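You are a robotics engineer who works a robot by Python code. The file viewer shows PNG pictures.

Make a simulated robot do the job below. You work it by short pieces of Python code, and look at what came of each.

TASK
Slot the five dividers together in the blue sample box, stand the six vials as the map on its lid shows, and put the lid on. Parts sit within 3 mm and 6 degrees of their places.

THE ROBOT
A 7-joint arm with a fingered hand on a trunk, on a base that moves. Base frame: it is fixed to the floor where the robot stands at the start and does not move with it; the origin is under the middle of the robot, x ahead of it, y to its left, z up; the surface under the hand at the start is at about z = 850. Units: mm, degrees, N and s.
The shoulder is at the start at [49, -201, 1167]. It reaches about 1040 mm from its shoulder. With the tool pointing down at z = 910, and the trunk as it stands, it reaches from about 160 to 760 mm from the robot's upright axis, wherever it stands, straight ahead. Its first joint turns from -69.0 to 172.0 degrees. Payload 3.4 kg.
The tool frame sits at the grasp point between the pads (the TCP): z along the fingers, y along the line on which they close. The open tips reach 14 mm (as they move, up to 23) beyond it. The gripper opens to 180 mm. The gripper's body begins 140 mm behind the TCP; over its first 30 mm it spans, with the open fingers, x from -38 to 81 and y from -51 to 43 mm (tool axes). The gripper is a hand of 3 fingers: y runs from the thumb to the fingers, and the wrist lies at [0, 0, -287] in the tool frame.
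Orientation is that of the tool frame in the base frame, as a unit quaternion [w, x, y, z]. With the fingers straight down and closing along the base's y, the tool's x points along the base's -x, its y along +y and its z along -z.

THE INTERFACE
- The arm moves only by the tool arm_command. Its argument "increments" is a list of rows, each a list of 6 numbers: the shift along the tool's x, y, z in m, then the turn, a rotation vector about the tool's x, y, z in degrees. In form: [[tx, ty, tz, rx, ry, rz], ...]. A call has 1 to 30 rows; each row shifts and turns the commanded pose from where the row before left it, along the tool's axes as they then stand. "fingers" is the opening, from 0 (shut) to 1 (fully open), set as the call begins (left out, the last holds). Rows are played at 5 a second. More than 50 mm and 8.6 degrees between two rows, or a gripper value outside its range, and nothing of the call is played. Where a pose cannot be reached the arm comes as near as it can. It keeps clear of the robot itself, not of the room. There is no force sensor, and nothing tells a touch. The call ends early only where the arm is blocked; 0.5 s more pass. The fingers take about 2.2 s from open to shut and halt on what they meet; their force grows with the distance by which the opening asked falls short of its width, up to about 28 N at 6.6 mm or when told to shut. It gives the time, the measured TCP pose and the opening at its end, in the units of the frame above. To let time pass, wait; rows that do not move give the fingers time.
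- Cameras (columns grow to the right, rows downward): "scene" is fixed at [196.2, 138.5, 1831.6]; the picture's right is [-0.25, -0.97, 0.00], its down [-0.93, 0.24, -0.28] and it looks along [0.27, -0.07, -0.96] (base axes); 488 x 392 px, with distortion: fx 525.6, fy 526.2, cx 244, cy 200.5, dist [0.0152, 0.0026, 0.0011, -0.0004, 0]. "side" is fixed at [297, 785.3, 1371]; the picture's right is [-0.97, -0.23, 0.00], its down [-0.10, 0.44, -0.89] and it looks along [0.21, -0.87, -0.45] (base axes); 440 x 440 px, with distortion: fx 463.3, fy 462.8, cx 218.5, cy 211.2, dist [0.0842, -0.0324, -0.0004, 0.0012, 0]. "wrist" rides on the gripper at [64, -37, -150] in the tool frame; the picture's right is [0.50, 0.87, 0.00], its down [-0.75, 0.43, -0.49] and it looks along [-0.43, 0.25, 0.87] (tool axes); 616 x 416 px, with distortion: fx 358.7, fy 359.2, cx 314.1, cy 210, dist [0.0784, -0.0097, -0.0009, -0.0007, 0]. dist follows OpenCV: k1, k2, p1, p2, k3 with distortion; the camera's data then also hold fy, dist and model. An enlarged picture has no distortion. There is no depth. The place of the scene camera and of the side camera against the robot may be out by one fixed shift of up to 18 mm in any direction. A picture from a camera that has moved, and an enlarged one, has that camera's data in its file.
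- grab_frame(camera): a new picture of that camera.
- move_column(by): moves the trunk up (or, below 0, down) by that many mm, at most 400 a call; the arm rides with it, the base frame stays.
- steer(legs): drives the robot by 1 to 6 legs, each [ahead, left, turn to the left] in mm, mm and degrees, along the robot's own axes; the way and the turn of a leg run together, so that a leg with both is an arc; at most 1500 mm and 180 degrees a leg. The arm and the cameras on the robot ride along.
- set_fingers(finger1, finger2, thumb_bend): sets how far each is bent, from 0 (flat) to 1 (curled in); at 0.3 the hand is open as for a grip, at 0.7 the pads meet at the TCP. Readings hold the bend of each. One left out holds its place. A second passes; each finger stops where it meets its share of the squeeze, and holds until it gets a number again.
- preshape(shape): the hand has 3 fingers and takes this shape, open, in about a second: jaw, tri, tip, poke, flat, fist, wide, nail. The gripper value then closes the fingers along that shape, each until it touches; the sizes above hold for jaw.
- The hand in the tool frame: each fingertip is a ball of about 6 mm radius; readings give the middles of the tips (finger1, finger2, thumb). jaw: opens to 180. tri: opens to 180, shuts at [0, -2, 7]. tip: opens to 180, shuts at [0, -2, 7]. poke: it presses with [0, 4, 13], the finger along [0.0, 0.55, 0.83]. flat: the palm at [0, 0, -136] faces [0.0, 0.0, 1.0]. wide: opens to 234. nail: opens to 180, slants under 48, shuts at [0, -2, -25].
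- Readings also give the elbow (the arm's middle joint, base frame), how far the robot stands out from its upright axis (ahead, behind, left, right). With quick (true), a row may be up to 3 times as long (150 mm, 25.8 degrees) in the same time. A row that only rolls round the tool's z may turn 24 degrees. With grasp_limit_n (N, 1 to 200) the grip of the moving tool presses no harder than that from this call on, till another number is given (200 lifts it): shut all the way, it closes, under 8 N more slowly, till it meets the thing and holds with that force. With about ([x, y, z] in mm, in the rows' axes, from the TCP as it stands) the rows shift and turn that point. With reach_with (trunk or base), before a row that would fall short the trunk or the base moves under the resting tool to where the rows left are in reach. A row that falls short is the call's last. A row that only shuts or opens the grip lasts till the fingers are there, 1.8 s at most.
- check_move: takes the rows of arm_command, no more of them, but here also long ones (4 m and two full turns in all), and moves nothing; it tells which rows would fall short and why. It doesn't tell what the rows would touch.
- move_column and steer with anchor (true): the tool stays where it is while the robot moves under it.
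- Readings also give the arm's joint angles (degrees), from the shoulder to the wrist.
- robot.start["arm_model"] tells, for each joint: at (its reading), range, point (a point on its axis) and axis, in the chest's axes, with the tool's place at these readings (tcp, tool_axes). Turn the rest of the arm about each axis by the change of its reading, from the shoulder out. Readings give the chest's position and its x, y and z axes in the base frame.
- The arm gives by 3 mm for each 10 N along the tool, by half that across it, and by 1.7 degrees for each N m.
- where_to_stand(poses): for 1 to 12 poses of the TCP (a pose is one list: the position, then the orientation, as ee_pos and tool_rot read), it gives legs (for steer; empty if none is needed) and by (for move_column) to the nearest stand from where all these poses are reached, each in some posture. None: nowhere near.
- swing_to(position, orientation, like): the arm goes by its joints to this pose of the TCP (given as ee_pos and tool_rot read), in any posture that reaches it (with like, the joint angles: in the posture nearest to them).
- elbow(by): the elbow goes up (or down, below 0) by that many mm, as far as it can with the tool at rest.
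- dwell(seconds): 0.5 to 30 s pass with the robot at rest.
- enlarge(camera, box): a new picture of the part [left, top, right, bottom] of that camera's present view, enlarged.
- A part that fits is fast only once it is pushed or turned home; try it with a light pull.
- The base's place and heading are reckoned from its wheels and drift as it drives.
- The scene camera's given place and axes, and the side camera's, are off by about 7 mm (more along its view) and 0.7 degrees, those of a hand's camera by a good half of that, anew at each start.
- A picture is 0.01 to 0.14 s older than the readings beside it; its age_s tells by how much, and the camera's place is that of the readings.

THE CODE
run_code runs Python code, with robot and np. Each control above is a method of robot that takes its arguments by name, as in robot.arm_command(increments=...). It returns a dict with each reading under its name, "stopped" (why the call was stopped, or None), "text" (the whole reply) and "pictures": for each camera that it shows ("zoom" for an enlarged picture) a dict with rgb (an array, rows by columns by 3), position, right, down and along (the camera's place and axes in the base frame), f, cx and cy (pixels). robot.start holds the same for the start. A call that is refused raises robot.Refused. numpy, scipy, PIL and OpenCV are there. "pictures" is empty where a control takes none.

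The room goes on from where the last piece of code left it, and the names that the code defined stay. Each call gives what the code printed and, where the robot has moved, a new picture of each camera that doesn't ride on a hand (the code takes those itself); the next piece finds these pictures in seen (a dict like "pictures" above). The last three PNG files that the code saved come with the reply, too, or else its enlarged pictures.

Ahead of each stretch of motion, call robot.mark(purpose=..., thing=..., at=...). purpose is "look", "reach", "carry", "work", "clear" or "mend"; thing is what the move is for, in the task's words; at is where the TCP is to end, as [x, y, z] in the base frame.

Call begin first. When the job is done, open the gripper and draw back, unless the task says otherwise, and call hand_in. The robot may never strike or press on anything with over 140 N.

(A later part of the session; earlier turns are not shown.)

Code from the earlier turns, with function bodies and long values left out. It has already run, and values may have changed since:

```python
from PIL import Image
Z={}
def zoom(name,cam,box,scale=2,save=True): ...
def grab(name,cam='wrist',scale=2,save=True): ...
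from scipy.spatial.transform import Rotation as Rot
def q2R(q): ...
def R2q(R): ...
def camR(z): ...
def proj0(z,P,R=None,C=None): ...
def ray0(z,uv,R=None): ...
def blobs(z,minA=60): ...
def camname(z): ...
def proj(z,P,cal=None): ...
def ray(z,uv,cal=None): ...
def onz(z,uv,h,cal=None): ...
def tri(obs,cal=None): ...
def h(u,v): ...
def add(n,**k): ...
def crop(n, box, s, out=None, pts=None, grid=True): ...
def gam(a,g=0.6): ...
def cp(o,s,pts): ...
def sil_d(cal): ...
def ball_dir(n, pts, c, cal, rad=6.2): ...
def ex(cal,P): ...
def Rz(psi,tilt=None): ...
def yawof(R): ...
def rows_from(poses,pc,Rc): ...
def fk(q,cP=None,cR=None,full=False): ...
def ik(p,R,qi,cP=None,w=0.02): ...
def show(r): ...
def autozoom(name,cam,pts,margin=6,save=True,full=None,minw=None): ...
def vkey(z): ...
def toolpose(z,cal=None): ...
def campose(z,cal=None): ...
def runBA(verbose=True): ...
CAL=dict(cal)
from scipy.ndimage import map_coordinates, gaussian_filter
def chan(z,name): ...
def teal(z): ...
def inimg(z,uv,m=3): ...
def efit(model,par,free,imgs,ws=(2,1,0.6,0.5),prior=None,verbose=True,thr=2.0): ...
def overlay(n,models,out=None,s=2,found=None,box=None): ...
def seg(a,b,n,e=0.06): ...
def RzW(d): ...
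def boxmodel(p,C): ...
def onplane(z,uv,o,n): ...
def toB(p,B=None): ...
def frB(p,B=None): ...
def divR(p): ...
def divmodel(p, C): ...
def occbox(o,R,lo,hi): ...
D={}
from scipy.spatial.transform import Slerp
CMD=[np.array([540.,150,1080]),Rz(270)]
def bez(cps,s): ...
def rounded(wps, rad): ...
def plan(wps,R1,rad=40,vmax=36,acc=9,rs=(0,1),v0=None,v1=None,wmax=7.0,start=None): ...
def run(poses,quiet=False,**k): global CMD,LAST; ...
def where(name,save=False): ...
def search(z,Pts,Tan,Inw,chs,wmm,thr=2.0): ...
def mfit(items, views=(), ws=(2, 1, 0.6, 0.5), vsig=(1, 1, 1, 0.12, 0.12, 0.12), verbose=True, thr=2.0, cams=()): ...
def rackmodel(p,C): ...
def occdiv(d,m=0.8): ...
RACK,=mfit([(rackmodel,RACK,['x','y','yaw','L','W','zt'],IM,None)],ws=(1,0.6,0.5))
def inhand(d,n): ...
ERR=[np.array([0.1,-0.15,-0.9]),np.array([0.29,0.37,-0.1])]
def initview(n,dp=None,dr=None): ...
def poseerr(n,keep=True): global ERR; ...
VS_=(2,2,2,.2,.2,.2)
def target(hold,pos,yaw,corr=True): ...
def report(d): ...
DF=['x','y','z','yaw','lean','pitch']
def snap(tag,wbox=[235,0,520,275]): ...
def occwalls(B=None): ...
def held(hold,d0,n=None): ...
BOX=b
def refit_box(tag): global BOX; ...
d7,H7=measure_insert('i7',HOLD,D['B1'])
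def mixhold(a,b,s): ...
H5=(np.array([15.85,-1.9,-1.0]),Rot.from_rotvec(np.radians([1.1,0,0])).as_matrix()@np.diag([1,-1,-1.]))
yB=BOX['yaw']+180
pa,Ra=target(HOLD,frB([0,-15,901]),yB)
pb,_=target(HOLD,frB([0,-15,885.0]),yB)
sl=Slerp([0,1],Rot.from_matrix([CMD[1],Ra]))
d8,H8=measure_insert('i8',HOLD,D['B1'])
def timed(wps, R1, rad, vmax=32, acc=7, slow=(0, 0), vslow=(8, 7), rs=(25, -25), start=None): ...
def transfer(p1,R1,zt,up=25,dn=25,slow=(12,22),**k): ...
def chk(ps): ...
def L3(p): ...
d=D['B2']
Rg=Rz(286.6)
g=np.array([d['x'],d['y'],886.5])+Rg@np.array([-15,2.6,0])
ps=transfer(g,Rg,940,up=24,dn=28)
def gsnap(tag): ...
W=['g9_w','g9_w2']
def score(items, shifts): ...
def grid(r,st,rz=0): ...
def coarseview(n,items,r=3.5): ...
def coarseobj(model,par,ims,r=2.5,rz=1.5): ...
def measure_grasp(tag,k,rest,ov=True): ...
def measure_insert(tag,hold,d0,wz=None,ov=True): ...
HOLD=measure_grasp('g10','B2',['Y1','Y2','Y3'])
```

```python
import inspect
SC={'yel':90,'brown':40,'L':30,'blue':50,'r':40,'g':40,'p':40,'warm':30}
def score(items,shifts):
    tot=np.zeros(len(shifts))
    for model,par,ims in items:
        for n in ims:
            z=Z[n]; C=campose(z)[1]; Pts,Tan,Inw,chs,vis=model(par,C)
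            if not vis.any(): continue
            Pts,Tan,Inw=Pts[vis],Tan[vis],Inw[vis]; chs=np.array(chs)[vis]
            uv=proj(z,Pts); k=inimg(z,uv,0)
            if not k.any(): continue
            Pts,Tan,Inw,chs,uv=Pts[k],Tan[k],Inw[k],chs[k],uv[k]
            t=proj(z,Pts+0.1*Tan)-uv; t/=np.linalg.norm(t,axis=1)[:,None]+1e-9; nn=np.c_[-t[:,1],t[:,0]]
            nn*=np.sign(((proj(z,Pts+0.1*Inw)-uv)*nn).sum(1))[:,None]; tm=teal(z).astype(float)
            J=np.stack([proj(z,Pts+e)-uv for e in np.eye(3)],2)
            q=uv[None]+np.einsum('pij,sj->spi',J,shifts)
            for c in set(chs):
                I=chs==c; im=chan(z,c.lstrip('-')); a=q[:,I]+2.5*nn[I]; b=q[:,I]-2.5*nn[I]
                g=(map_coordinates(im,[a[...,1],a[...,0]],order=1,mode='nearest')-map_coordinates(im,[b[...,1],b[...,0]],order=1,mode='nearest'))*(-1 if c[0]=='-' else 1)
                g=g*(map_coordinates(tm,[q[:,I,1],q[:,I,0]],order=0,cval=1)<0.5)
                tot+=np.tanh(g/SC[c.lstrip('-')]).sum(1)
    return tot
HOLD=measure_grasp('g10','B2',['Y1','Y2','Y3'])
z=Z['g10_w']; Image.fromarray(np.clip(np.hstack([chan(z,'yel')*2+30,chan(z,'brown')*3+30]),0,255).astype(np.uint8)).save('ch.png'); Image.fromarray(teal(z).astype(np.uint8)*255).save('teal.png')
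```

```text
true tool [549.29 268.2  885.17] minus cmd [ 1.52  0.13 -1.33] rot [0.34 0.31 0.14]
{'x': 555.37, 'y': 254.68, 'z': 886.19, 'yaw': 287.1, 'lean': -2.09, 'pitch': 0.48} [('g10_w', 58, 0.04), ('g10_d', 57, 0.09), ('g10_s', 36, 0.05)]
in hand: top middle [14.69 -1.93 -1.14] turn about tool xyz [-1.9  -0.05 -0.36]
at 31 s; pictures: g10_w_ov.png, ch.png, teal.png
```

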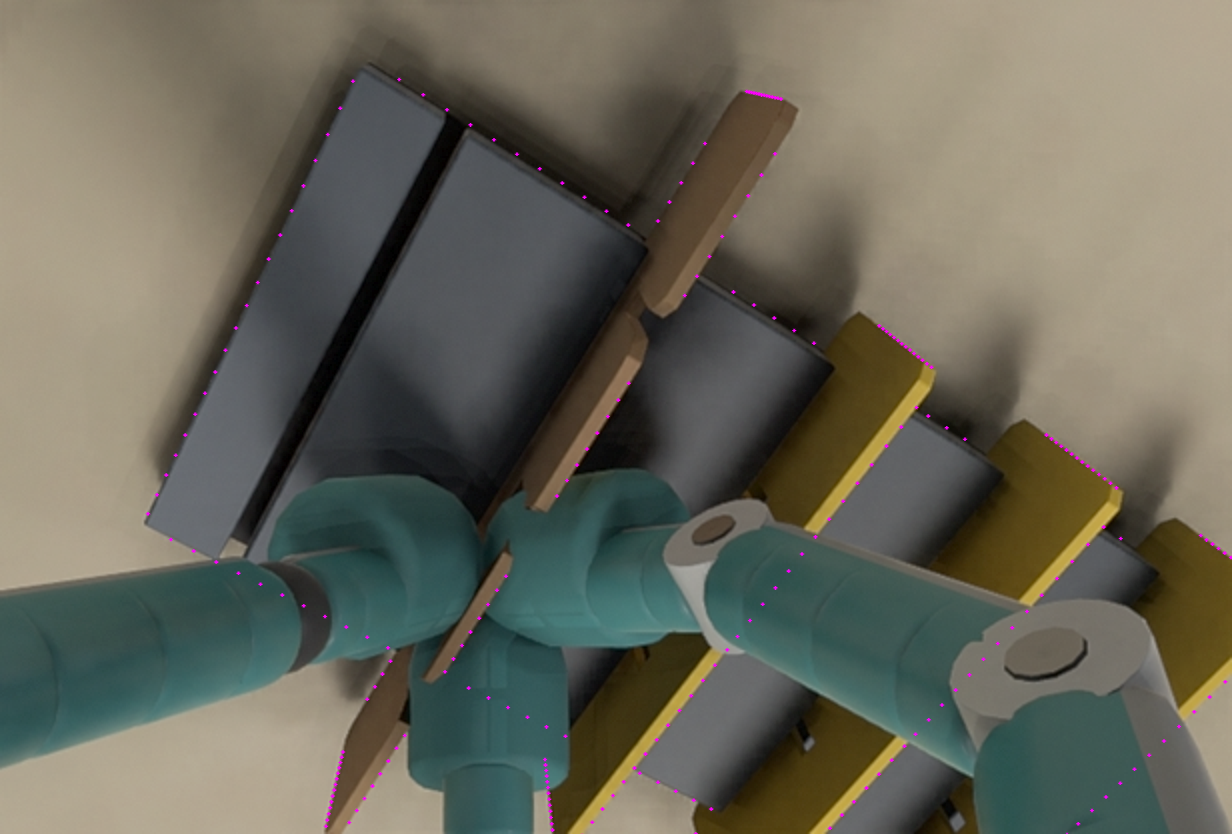

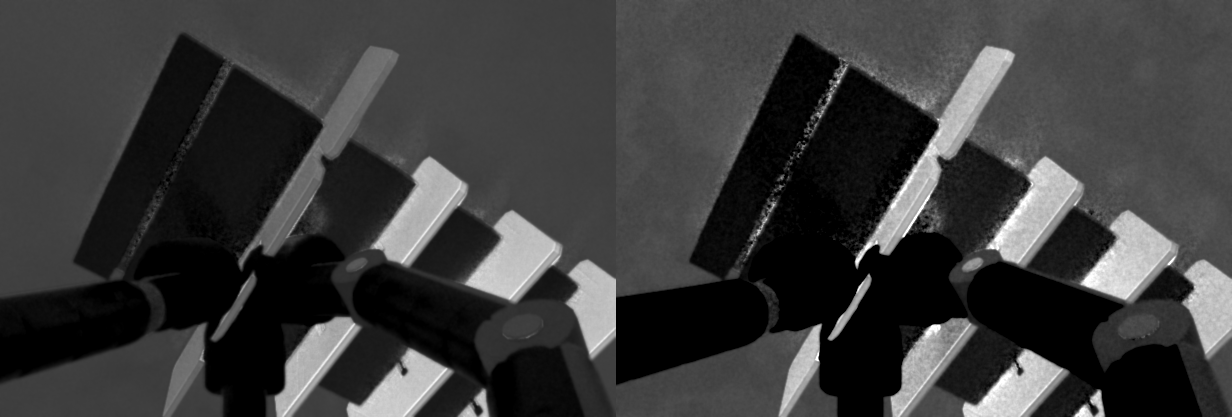

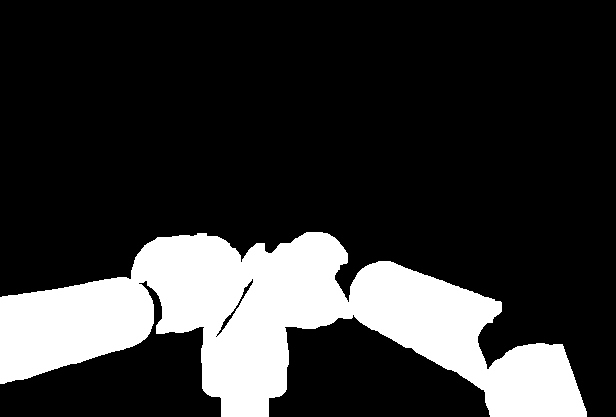

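```python
def plate_pose(hold,cxy,yaw,L,sgn,tilt,gap,zc,corr=True):
    # first end = plate x*sgn; its bottom corner stands gap from the wall at height zc
    Rp=RzW(yaw)@Rot.from_euler('y',sgn*tilt,degrees=True).as_matrix(); u=RzW(yaw)[:,0]
    corner=frB([cxy[0],cxy[1],zc])+u*sgn*(L+0.55-gap); top=corner-Rp@np.array([sgn*L,0,-32.])
    o,Rr=hold; Rt=Rp@Rr.T; p=top-Rt@o
    if corr: Rt=Rot.from_rotvec(-np.radians(ERR[1])).as_matrix()@Rt; p=p-ERR[0]
    return p,Rt
RIM=889.4
def insert_rows(hold,cxy,yaw,L,sgn,tilt,zend=853.0):
    f=lambda t,g,z:plate_pose(hold,cxy,yaw,L,sgn,t,g,z)
    ps=[f(tilt,2.0,RIM+3),f(tilt,2.0,RIM-1),f(tilt,1.6,RIM-4.3),f(tilt,0.3,RIM-4.9),f(tilt*0.95,-0.25,RIM-5.0),f(tilt*0.6,-0.25,RIM-5.2),f(tilt*0.2,-0.2,RIM-5.8),f(0,0,RIM-8)]
    z0=RIM-8
    for s in(0.14,0.32,0.52,0.72,0.9,1): ps.append(f(0,0.15,z0+(zend-z0)*s))
    return ps
refit_box('b9'); ERR=[np.array([0,1.0,-1.0]),np.array([-0.1,-0.23,0.0])]
pt,Rt=plate_pose(HOLD,(0,15),BOX['yaw']+180,58.5,-1,3.0,2.0,RIM+6)
ps=transfer(pt,Rt,952,up=34,dn=8,slow=(14,8),rs=(40,-12)); chk(ps)
robot.mark(purpose='carry',thing='second brown divider',at=L3([pt[0],pt[1],885]))
run(ps); snap('i11'); d11,HOLD=measure_insert('i11',HOLD,D['B2'])
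```

```text
{'x': 435.73, 'y': 49.13, 'yaw': 64.54} [('b9_d', 324, 0.14), ('b9_s', 324, 0.06)]
15 rows; cmd [426.99  68.82 929.44] 244.18 {'stopped': None, 'time': 34.1, 'ee_pos': [426.7, 69.8, 929.3], 'tool_rot': [-0.017, -0.533, 0.846, -0.025], 'grip_width': 1.6, 'bend': [0.7, 0.7, 0.71], 'fingertips': [[4.1, 3.5, 6.6], [-3.6, 4.1, 6.6], [-0.1, -5.5, 6.8]], 'joint angles': [126.3, 28.5, -119.0, 112.0, -69.8, 72.5, 98.7]}
{'x': 435.73, 'y': 49.13, 'yaw': 64.54} [('i11_d', 284, 0.14), ('i11_s', 246, 0.08)]
{} [('i11_w', 153, 0.04)]
view [ 0.28  0.66 -0.02  0.07 -0.04  0.06]
true tool [427.23  69.34 928.66] minus cmd [ 0.25  0.52 -0.78] rot [0.03 0.25 0.12]
predicted
box frame: top mid [-2.0000e-02  1.4510e+01  9.3064e+02] bottom ends [[-60.16, 14.64, 901.85], [56.67, 14.92, 895.54]] yaw-box 0.14 lean -0.49 pitch -3.09
{'x': 422.53, 'y': 55.29, 'z': 931.24, 'yaw': 244.38, 'lean': -0.69, 'pitch': -2.87} [('i11_w', 66, 0.06), ('i11_d', 45, 0.17), ('i11_s', 30, 0.12)]
box frame: top mid [-1.1000e-01  1.4560e+01  9.3124e+02] bottom ends [[-60.14, 15.12, 902.21], [56.71, 14.79, 896.35]] yaw-box -0.16 lean -0.69 pitch -2.87
in hand: top middle [14.82 -1.89 -1.73] turn about tool xyz [-2.12 -0.27 -0.07]
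at 34 s; pictures: scene, side, i11_w_ov.png, i11_d_ov.png
```

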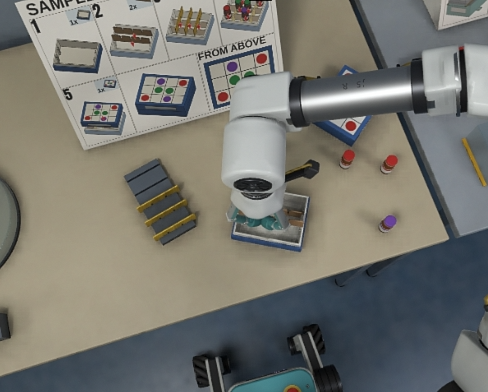

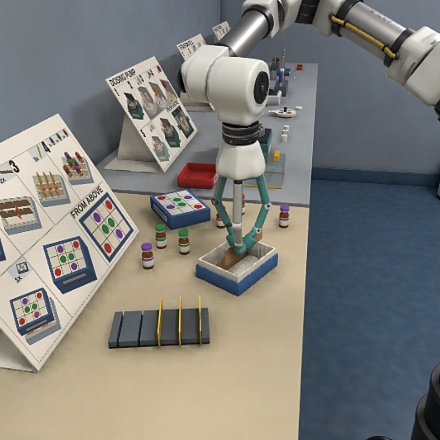

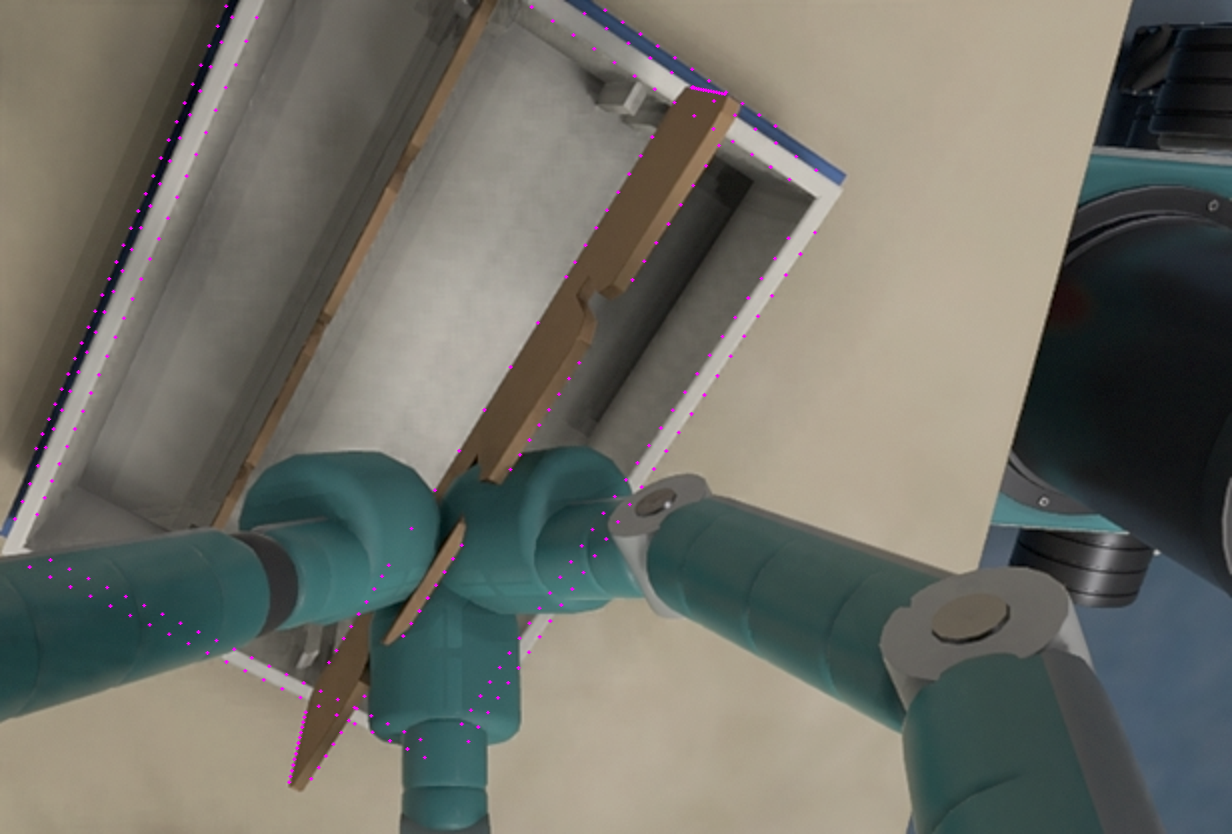

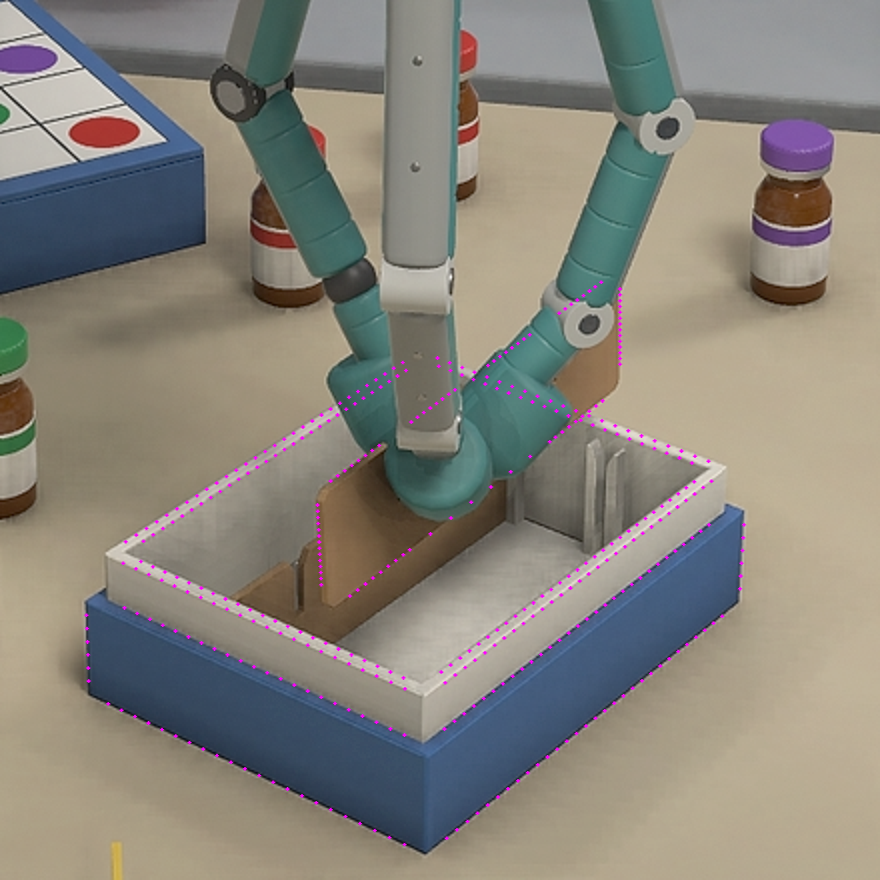

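```python
ps=insert_rows(HOLD,(0,15),BOX['yaw']+180,58.5,-1,3.0); run(ps[:9]); snap('i12'); d12,H12=measure_insert('i12',HOLD,D['B2'])
```

```text
9 rows; cmd [426.84  69.58 908.34] 244.35 {'stopped': None, 'time': 36.4, 'ee_pos': [428.2, 70.8, 908.1], 'tool_rot': [0.006, -0.531, 0.847, -0.02], 'grip_width': 1.6, 'bend': [0.7, 0.7, 0.71], 'fingertips': [[4.1, 3.5, 6.6], [-3.6, 4.1, 6.6], [-0.1, -5.5, 6.8]], 'joint angles': [124.7, 29.6, -119.9, 114.4, -74.0, 68.6, 101.0]}
{'x': 436.41, 'y': 50.65, 'yaw': 64.2} [('i12_d', 294, 0.14), ('i12_s', 227, 0.09)]
{} [('i12_w', 162, 0.04)]
view [-0.41 -0.55 -1.51  0.05 -0.02 -0.02]
true tool [428.08  70.67 907.08] minus cmd [ 1.23  1.09 -1.26] rot [-0.12  0.12 -0.09]
predicted
box frame: top mid [-4.1000e-01  1.4380e+01  9.0897e+02] bottom ends [[-58.95, 14.15, 877.05], [58.05, 14.41, 876.89]] yaw-box 0.13 lean 0.18 pitch -0.08
{'x': 423.31, 'y': 56.64, 'z': 908.94, 'yaw': 244.19, 'lean': -0.08, 'pitch': -0.54} [('i12_w', 65, 0.05), ('i12_d', 33, 0.13), ('i12_s', 27, 0.1)]
box frame: top mid [-3.0000e-01  1.4410e+01  9.0894e+02] bottom ends [[-59.1, 14.47, 877.49], [57.9, 14.45, 876.39]] yaw-box -0.01 lean -0.08 pitch -0.54
in hand: top middle [14.71 -1.87 -1.7 ] turn about tool xyz [-2.38  0.19  0.06]
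at 36 s; pictures: scene, side, i12_w_ov.png, i12_d_ov.png
```

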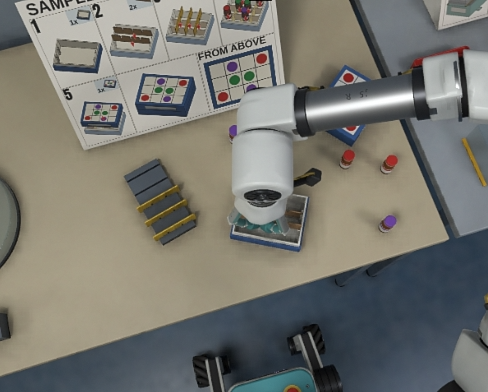

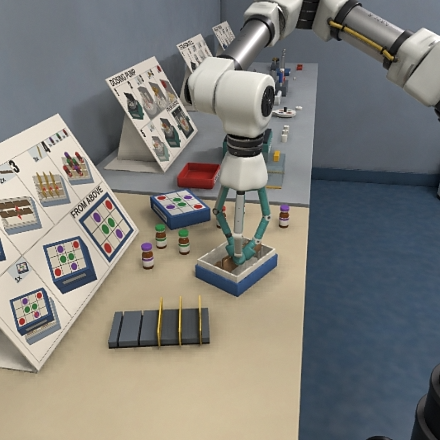

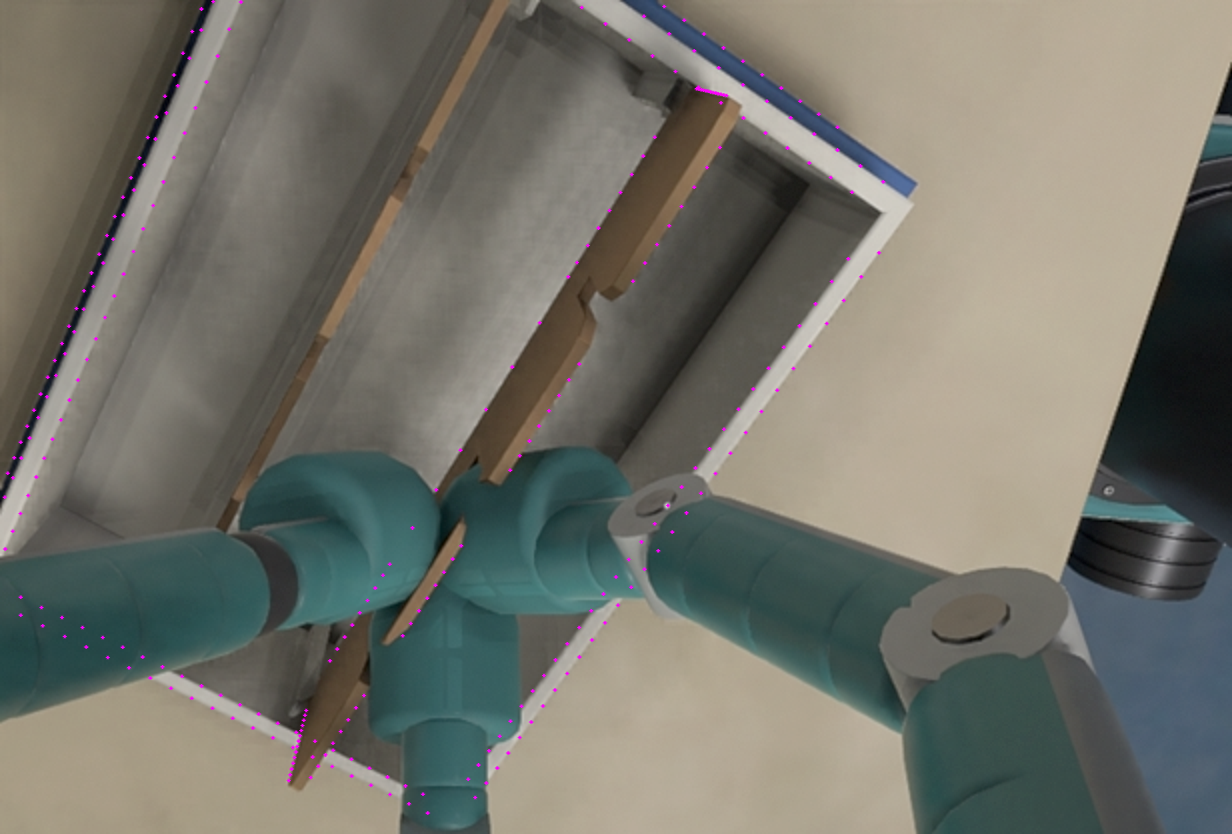

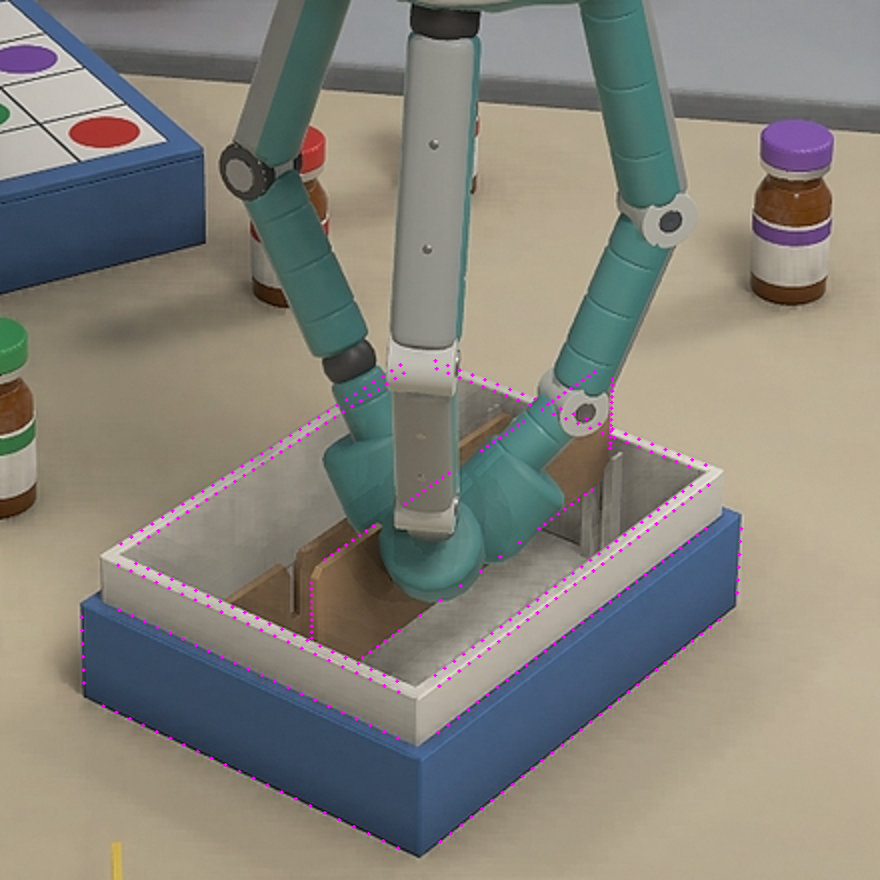

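```python
pb,Rb=target(H12,frB([0,14.9,885.2]),BOX['yaw']+180)
run(timed([pb],Rb,[],vmax=6,acc=3,rs=(0,-12))); snap('i13'); d13,H13=measure_insert('i13',H12,D['B2'])
```

```text
6 rows; cmd [426.54  70.08 884.74] 244.36 {'stopped': None, 'time': 37.9, 'ee_pos': [427.1, 71.7, 885.2], 'tool_rot': [0.013, -0.531, 0.847, -0.018], 'grip_width': 1.6, 'bend': [0.7, 0.7, 0.71], 'fingertips': [[4.1, 3.5, 6.6], [-3.6, 4.1, 6.6], [-0.1, -5.5, 6.8]], 'joint angles': [122.7, 29.1, -120.9, 114.9, -76.9, 66.3, 102.8]}
{'x': 436.37, 'y': 51.1, 'yaw': 64.23} [('i13_d', 275, 0.16), ('i13_s', 221, 0.07)]
{} [('i13_w', 127, 0.04)]
view [ 0.42 -0.58 -0.51  0.08 -0.07  0.01]
true tool [427.63  71.9  884.32] minus cmd [ 1.09  1.82 -0.42] rot [-0.1   0.02 -0.13]
predicted
box frame: top mid [2.1000e-01 1.5120e+01 8.8603e+02] bottom ends [[-58.25, 15.15, 853.96], [58.75, 15.02, 854.1]] yaw-box -0.06 lean 0.07 pitch 0.07
{'x': 423.91, 'y': 60.64, 'z': 884.83, 'yaw': 244.43, 'lean': 0.59, 'pitch': -0.31} [('i13_w', 51, 0.03), ('i13_d', 11, 0.16), ('i13_s', 28, 0.07)]
box frame: top mid [  3.18  15.37 884.83] bottom ends [[-55.49, 14.84, 853.15], [61.51, 15.25, 852.52]] yaw-box 0.2 lean 0.59 pitch -0.31
in hand: top middle [11.75 -1.57 -0.5 ] turn about tool xyz [-1.87  0.56 -0.21]
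at 38 s; pictures: scene, side, i13_w_ov.png, i13_d_ov.png
```

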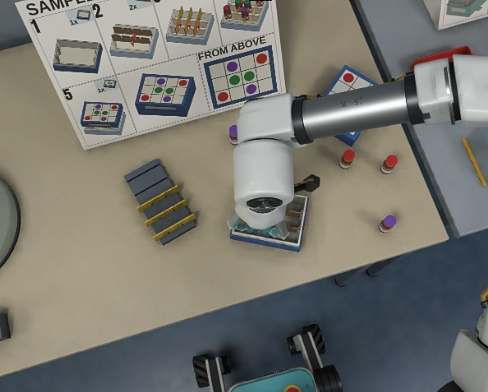

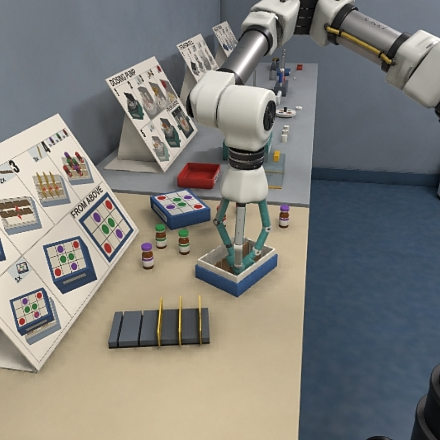

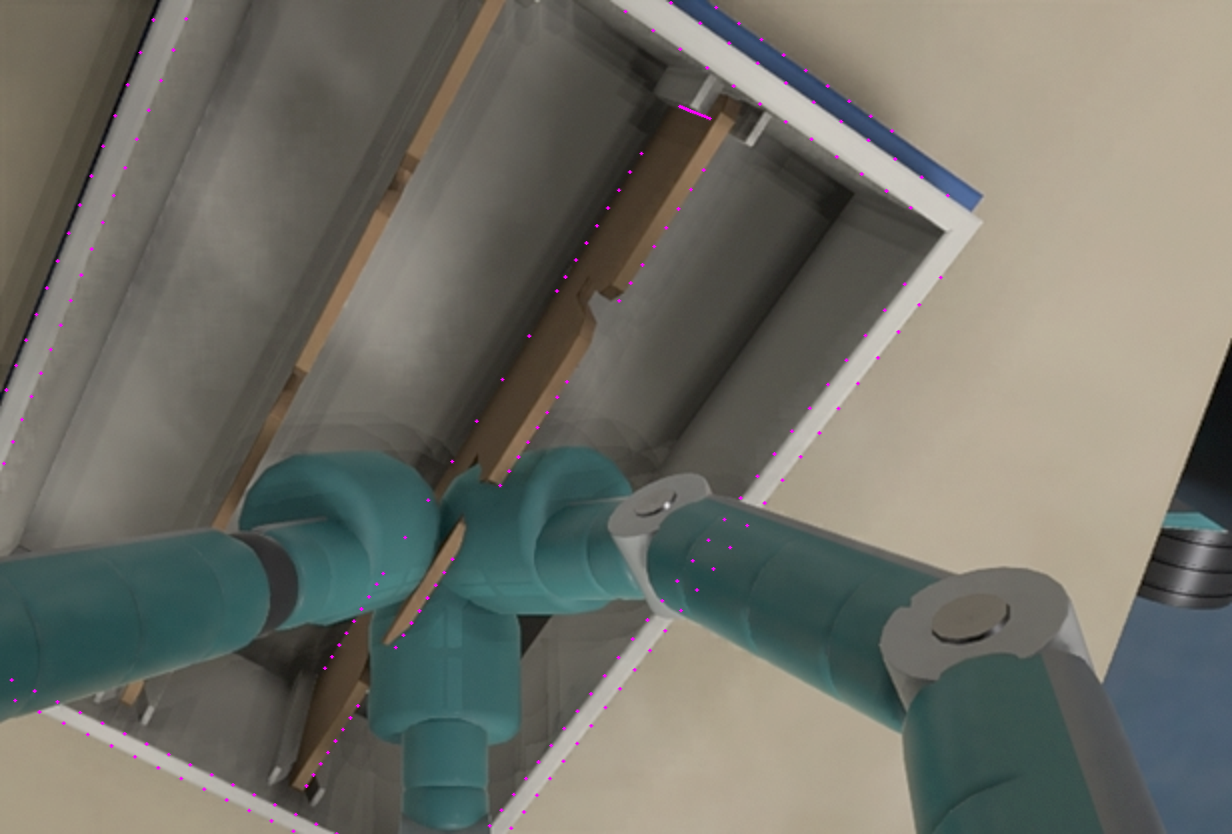

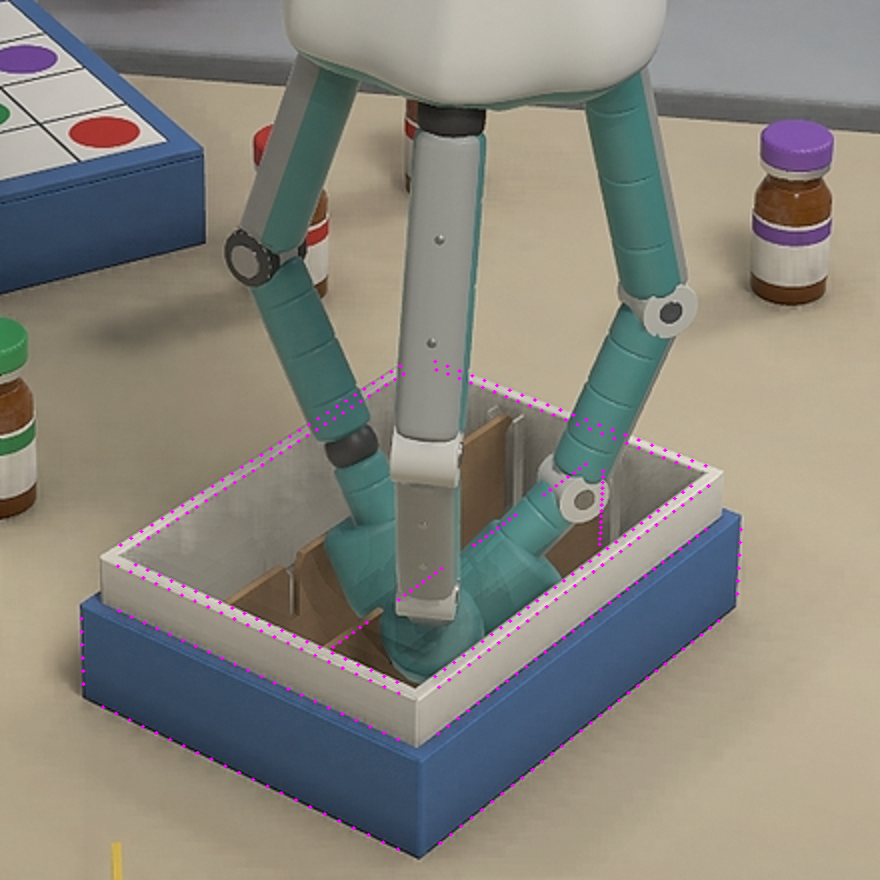

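```python
robot.mark(purpose='clear',thing='second brown divider',at=L3(CMD[0]+[0,0,30]))
run([(CMD[0]+[0,0,0.3],CMD[1])],fingers=16/180)
def go_yellow(k,up=24,fingers=None):
    d=D[k]; Rg=Rz(286.6); g=np.array([d['x'],d['y'],887.9])+Rg@np.array([0,3.2,0])
    ps=transfer(g,Rg,935,up=up,dn=26); chk(ps)
    robot.mark(purpose='reach',thing='yellow divider',at=L3(g))
    run(ps) if fingers is None else run(ps,fingers=fingers)
go_yellow('Y1')
RACK['occ']=[occdiv(D[k]) for k in ['Y1','Y2','Y3']]
gsnap('g14'); H=measure_grasp('g14','Y1',['Y2','Y3'])
zoom('b14_s','scene',[220,172,320,262]); zoom('b14_d','side',[190,218,285,313])
```

```text
1 rows; cmd [426.54  70.08 885.04] 244.36 {'stopped': None, 'time': 39.3, 'ee_pos': [426.9, 71.3, 885.2], 'tool_rot': [0.013, -0.531, 0.847, -0.018], 'grip_width': 17.5, 'bend': [0.67, 0.67, 0.66], 'fingertips': [[12.3, 6.4, 6.6], [-11.5, 7.1, 7.6], [0.5, -14.7, 7.3]], 'joint angles': [122.8, 29.2, -120.9, 115.0, -77.0, 66.3, 102.8]}
16 rows; cmd [520.7  244.33 887.9 ] 286.6 {'stopped': None, 'time': 43.3, 'ee_pos': [520.2, 246.7, 888.1], 'tool_rot': [-0.001, 0.802, -0.597, -0.003], 'grip_width': 17.5, 'bend': [0.67, 0.67, 0.66], 'fingertips': [[12.3, 6.4, 6.6], [-11.5, 7.1, 7.6], [0.5, -14.7, 7.3]], 'joint angles': [112.7, 4.9, -112.6, 79.3, -68.4, 73.4, 51.0]}
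true tool [521.82 246.52 887.36] minus cmd [ 1.12  2.19 -0.54] rot [0.24 0.4  0.13]
{'x': 523.81, 'y': 245.2, 'z': 885.23, 'yaw': 286.45, 'lean': -0.07, 'pitch': -0.28} [('g14_w', 50, 0.04), ('g14_d', 46, 0.06), ('g14_s', 27, 0.02)]
in hand: top middle [ 1.84 -1.53  2.11] turn about tool xyz [0.25 0.62 0.28]
at 43 s; pictures: scene, side, g14_w_ov.png, b14_s.png, b14_d.png
```

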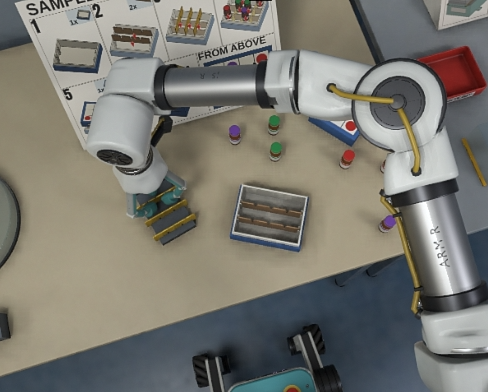

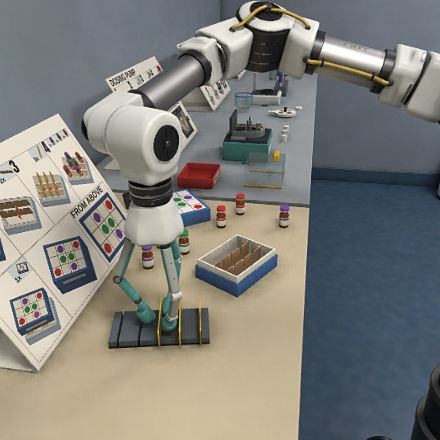

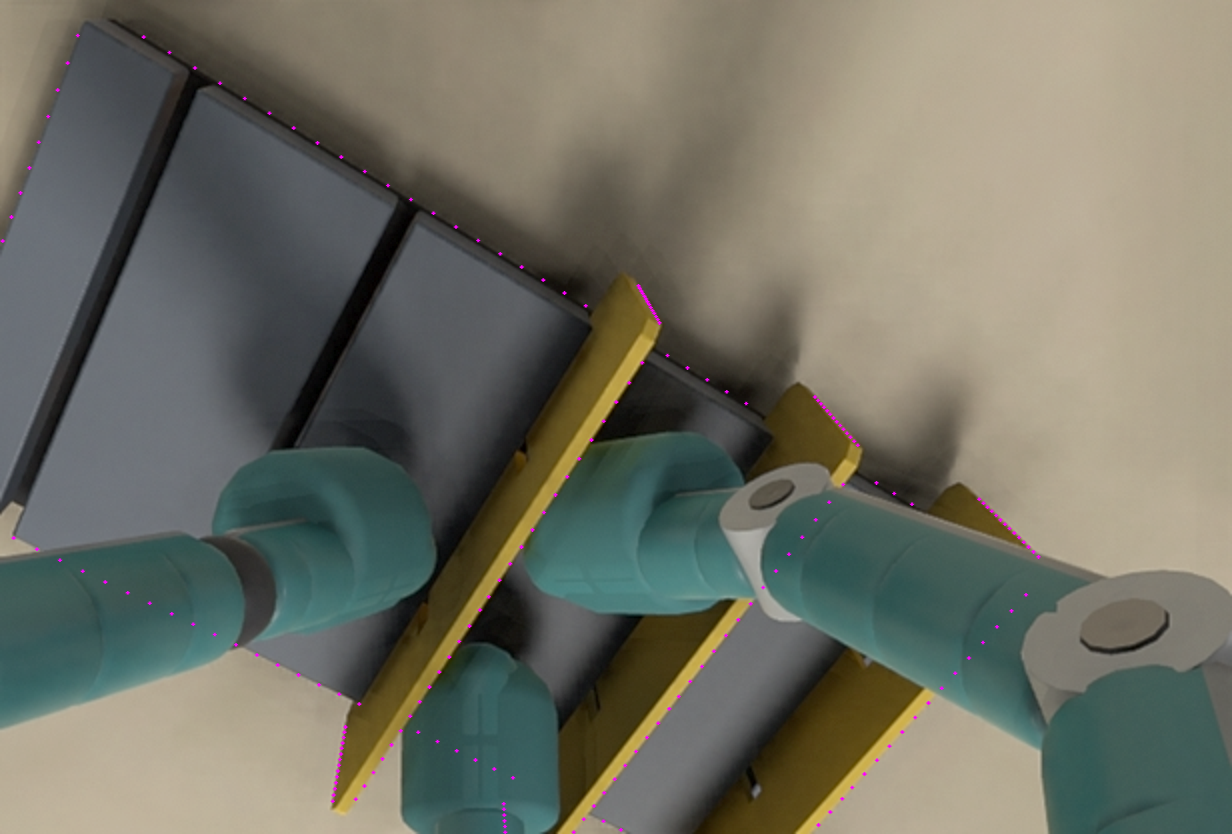

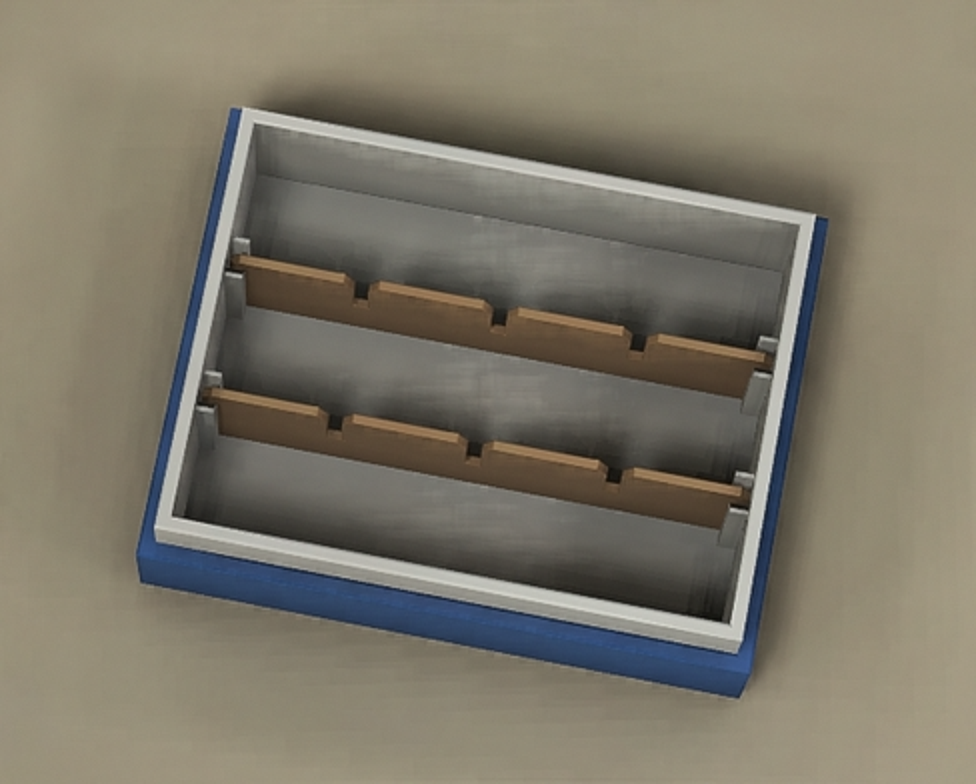

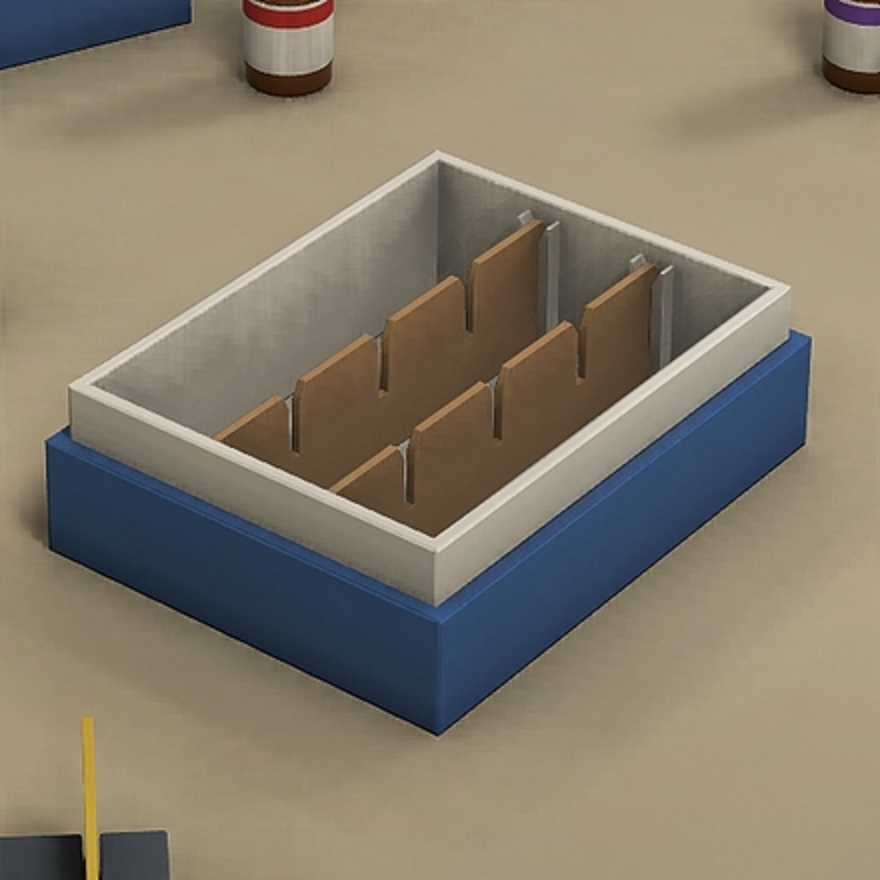

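```python
refit_box('b14')
def placed_fit(kind,bx,by,dyaw,ims):
    c=frB([bx,by,885.8]); d=dict(kind=kind,x=c[0],y=c[1],z=c[2],yaw=BOX['yaw']+dyaw,lean=0,pitch=0,L=58.5 if kind=='B' else 43.5,H=32.,T=1.,occ=occwalls())
    return d
PLACED=[placed_fit('B',0,-15,180,None),placed_fit('B',0,15,180,None)]
for i in(0,1):
    d=dict(PLACED[i]); d['occ']=d['occ']+[occdiv(PLACED[1-i])]
    d,=mfit([(divmodel,d,['x','y','z','yaw','lean','pitch'],['b14_s','b14_d'],{'lean':2,'pitch':1,'x':0.3,'y':0.3})],ws=(1.2,0.8,0.5)); report(d)
run([(CMD[0]+CMD[1]@np.array([H[0][0],0.3,0.3]),CMD[1])])
run([(CMD[0],CMD[1])],fingers=0,grasp_limit_n=12)
gsnap('g15'); HOLD=measure_grasp('g15','Y1',['Y2','Y3'])
```

```text
{'x': 436.37, 'y': 51.11, 'yaw': 64.23} [('b14_d', 324, 0.15), ('b14_s', 324, 0.05)]
{'x': 449.52, 'y': 44.58, 'z': 885.91, 'yaw': 244.09, 'lean': 0.2, 'pitch': -0.36} [('b14_s', 65, 0.02), ('b14_d', 41, 0.04)]
box frame: top mid [-1.6000e-01 -1.4680e+01  8.8591e+02] bottom ends [[-58.86, -14.65, 854.28], [58.14, -14.93, 853.55]] yaw-box -0.14 lean 0.2 pitch -0.36
{'x': 422.63, 'y': 57.44, 'z': 886.16, 'yaw': 244.25, 'lean': 0.18, 'pitch': -0.06} [('b14_s', 68, 0.02), ('b14_d', 34, 0.02)]
box frame: top mid [-2.7000e-01  1.5140e+01  8.8616e+02] bottom ends [[-58.8, 15.02, 854.21], [58.2, 15.06, 854.1]] yaw-box 0.02 lean 0.18 pitch -0.06
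1 rows; cmd [520.94 242.47 887.6 ] 286.6 {'stopped': None, 'time': 44.1, 'ee_pos': [521.3, 243.5, 887.6], 'tool_rot': [-0.001, 0.802, -0.597, -0.003], 'grip_width': 17.5, 'bend': [0.67, 0.67, 0.66], 'fingertips': [[12.3, 6.4, 6.6], [-11.5, 7.1, 7.6], [0.5, -14.7, 7.3]], 'joint angles': [112.7, 5.2, -112.7, 79.6, -68.5, 73.3, 51.0]}
1 rows; cmd [520.94 242.47 887.6 ] 286.6 {'stopped': None, 'time': 45.3, 'ee_pos': [521.3, 243.4, 887.4], 'tool_rot': [-0.001, 0.802, -0.597, -0.003], 'grip_width': 3.6, 'bend': [0.7, 0.7, 0.68], 'fingertips': [[5.4, 3.0, 7.0], [-5.1, 2.8, 6.9], [0.1, -7.8, 6.8]], 'joint angles': [112.7, 5.2, -112.7, 79.5, -68.5, 73.3, 51.0]}
true tool [521.85 244.32 886.51] minus cmd [ 0.91  1.85 -1.09] rot [0.21 0.4  0.12]
{'x': 524.84, 'y': 245.36, 'z': 886.18, 'yaw': 286.44, 'lean': -1.13, 'pitch': -0.25} [('g15_w', 41, 0.04), ('g15_d', 35, 0.04), ('g15_s', 18, 0.02)]
in hand: top middle [-0.14 -3.16  0.31] turn about tool xyz [-0.81  0.56  0.29]
at 45 s; pictures: scene, side, g15_w_ov.png
```

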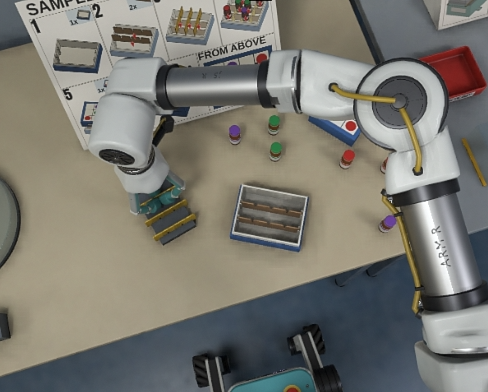

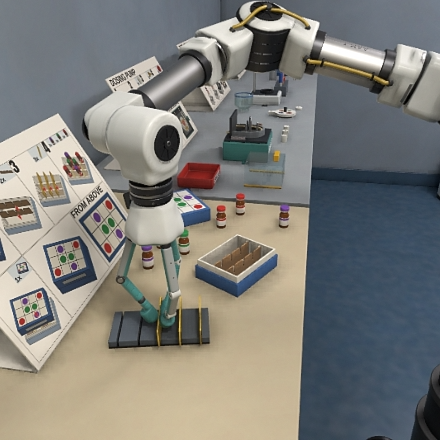

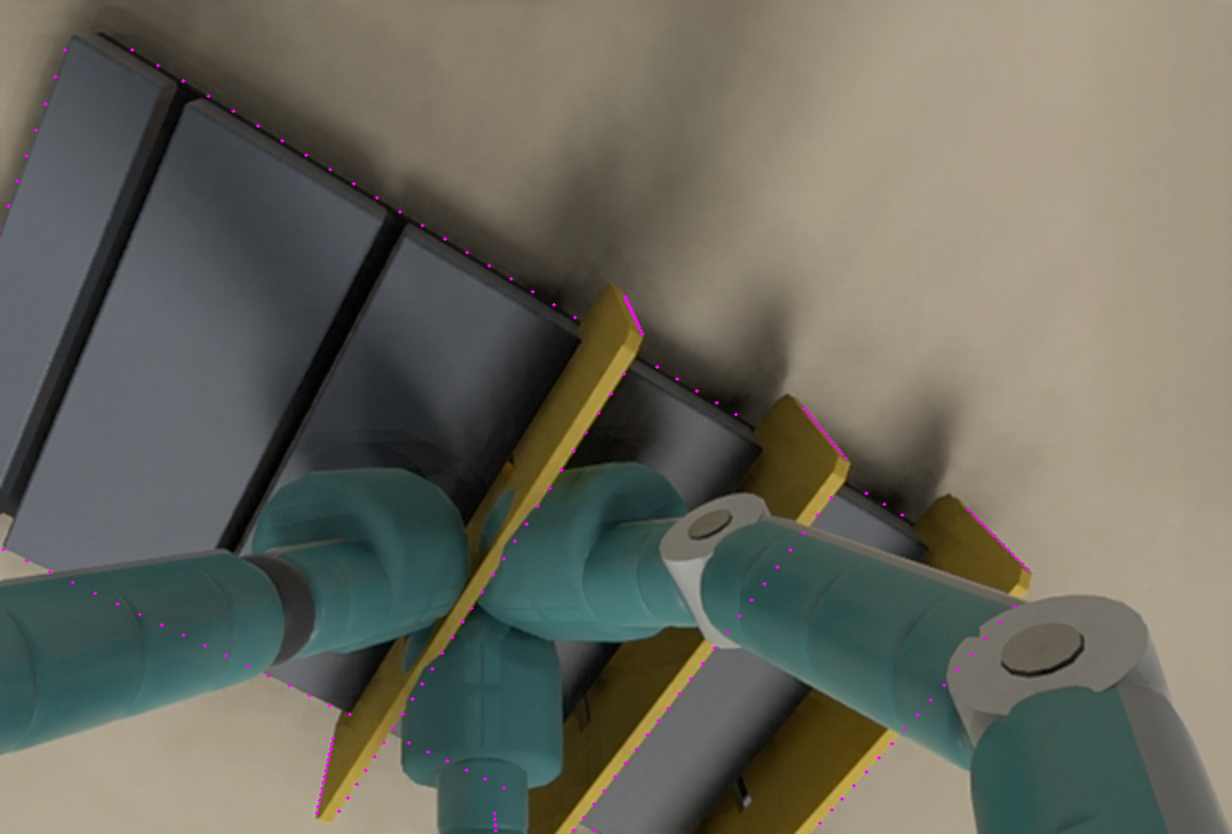

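```python
ERR=[np.array([0.3,0.5,-0.9]),np.array([0,0.1,0.0])]
def carry_yellow(k,bx,tag):
    global HOLD
    pt,Rt=plate_pose(HOLD,(bx,0),BOX['yaw']+270,43.5,-1,4.0,2.0,RIM+6)
    ps=transfer(pt,Rt,950,up=34,dn=8,slow=(14,8),rs=(40,-12)); chk(ps)
    robot.mark(purpose='carry',thing='yellow divider',at=L3([pt[0],pt[1],894]))
    run(ps); snap(tag,[215,0,520,300]); d,HOLD=measure_insert(tag,HOLD,D[k]); return d
d16=carry_yellow('Y1',-30,'i16')
```

```text
15 rows; cmd [420.98  21.06 931.53] 334.52 {'stopped': None, 'time': 49.0, 'ee_pos': [422.5, 18.0, 931.2], 'tool_rot': [0.001, 0.975, -0.221, 0.03], 'grip_width': 3.1, 'bend': [0.71, 0.7, 0.69], 'fingertips': [[4.3, 2.9, 7.4], [-4.0, 2.6, 5.6], [0.3, -7.2, 6.4]], 'joint angles': [119.8, 41.7, -109.5, 119.2, -79.2, 79.1, 9.3]}
{'x': 436.4, 'y': 51.11, 'yaw': 64.23} [('i16_d', 288, 0.15), ('i16_s', 236, 0.07)]
{} [('i16_w', 159, 0.11)]
view [-0.58 -0.09 -0.61 -0.1  -0.31 -0.05]
true tool [421.9   20.07 931.44] minus cmd [ 0.92 -0.99 -0.1 ] rot [-0.16 -0.1  -0.25]
predicted
box frame: top mid [-3.1080e+01 -3.1000e-01  9.3116e+02] bottom ends [[-31.31, -46.06, 902.47], [-30.94, 40.69, 896.02]] yaw-box -0.24 lean -0.06 pitch -4.25
{'x': 423.35, 'y': 22.25, 'z': 931.91, 'yaw': 333.32, 'lean': 1.43, 'pitch': -2.25} [('i16_w', 64, 0.07), ('i16_d', 78, 0.05), ('i16_s', 34, 0.06)]
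box frame: top mid [-3.1660e+01 -8.0000e-01  9.3191e+02] bottom ends [[-31.57, -45.53, 901.65], [-30.19, 41.4, 898.23]] yaw-box -0.91 lean 1.43 pitch -2.25
in hand: top middle [ 0.39 -2.6  -0.41] turn about tool xyz [ 0.65 -1.43  0.99]
at 49 s; pictures: scene, side, i16_w_ov.png, i16_d_ov.png
```

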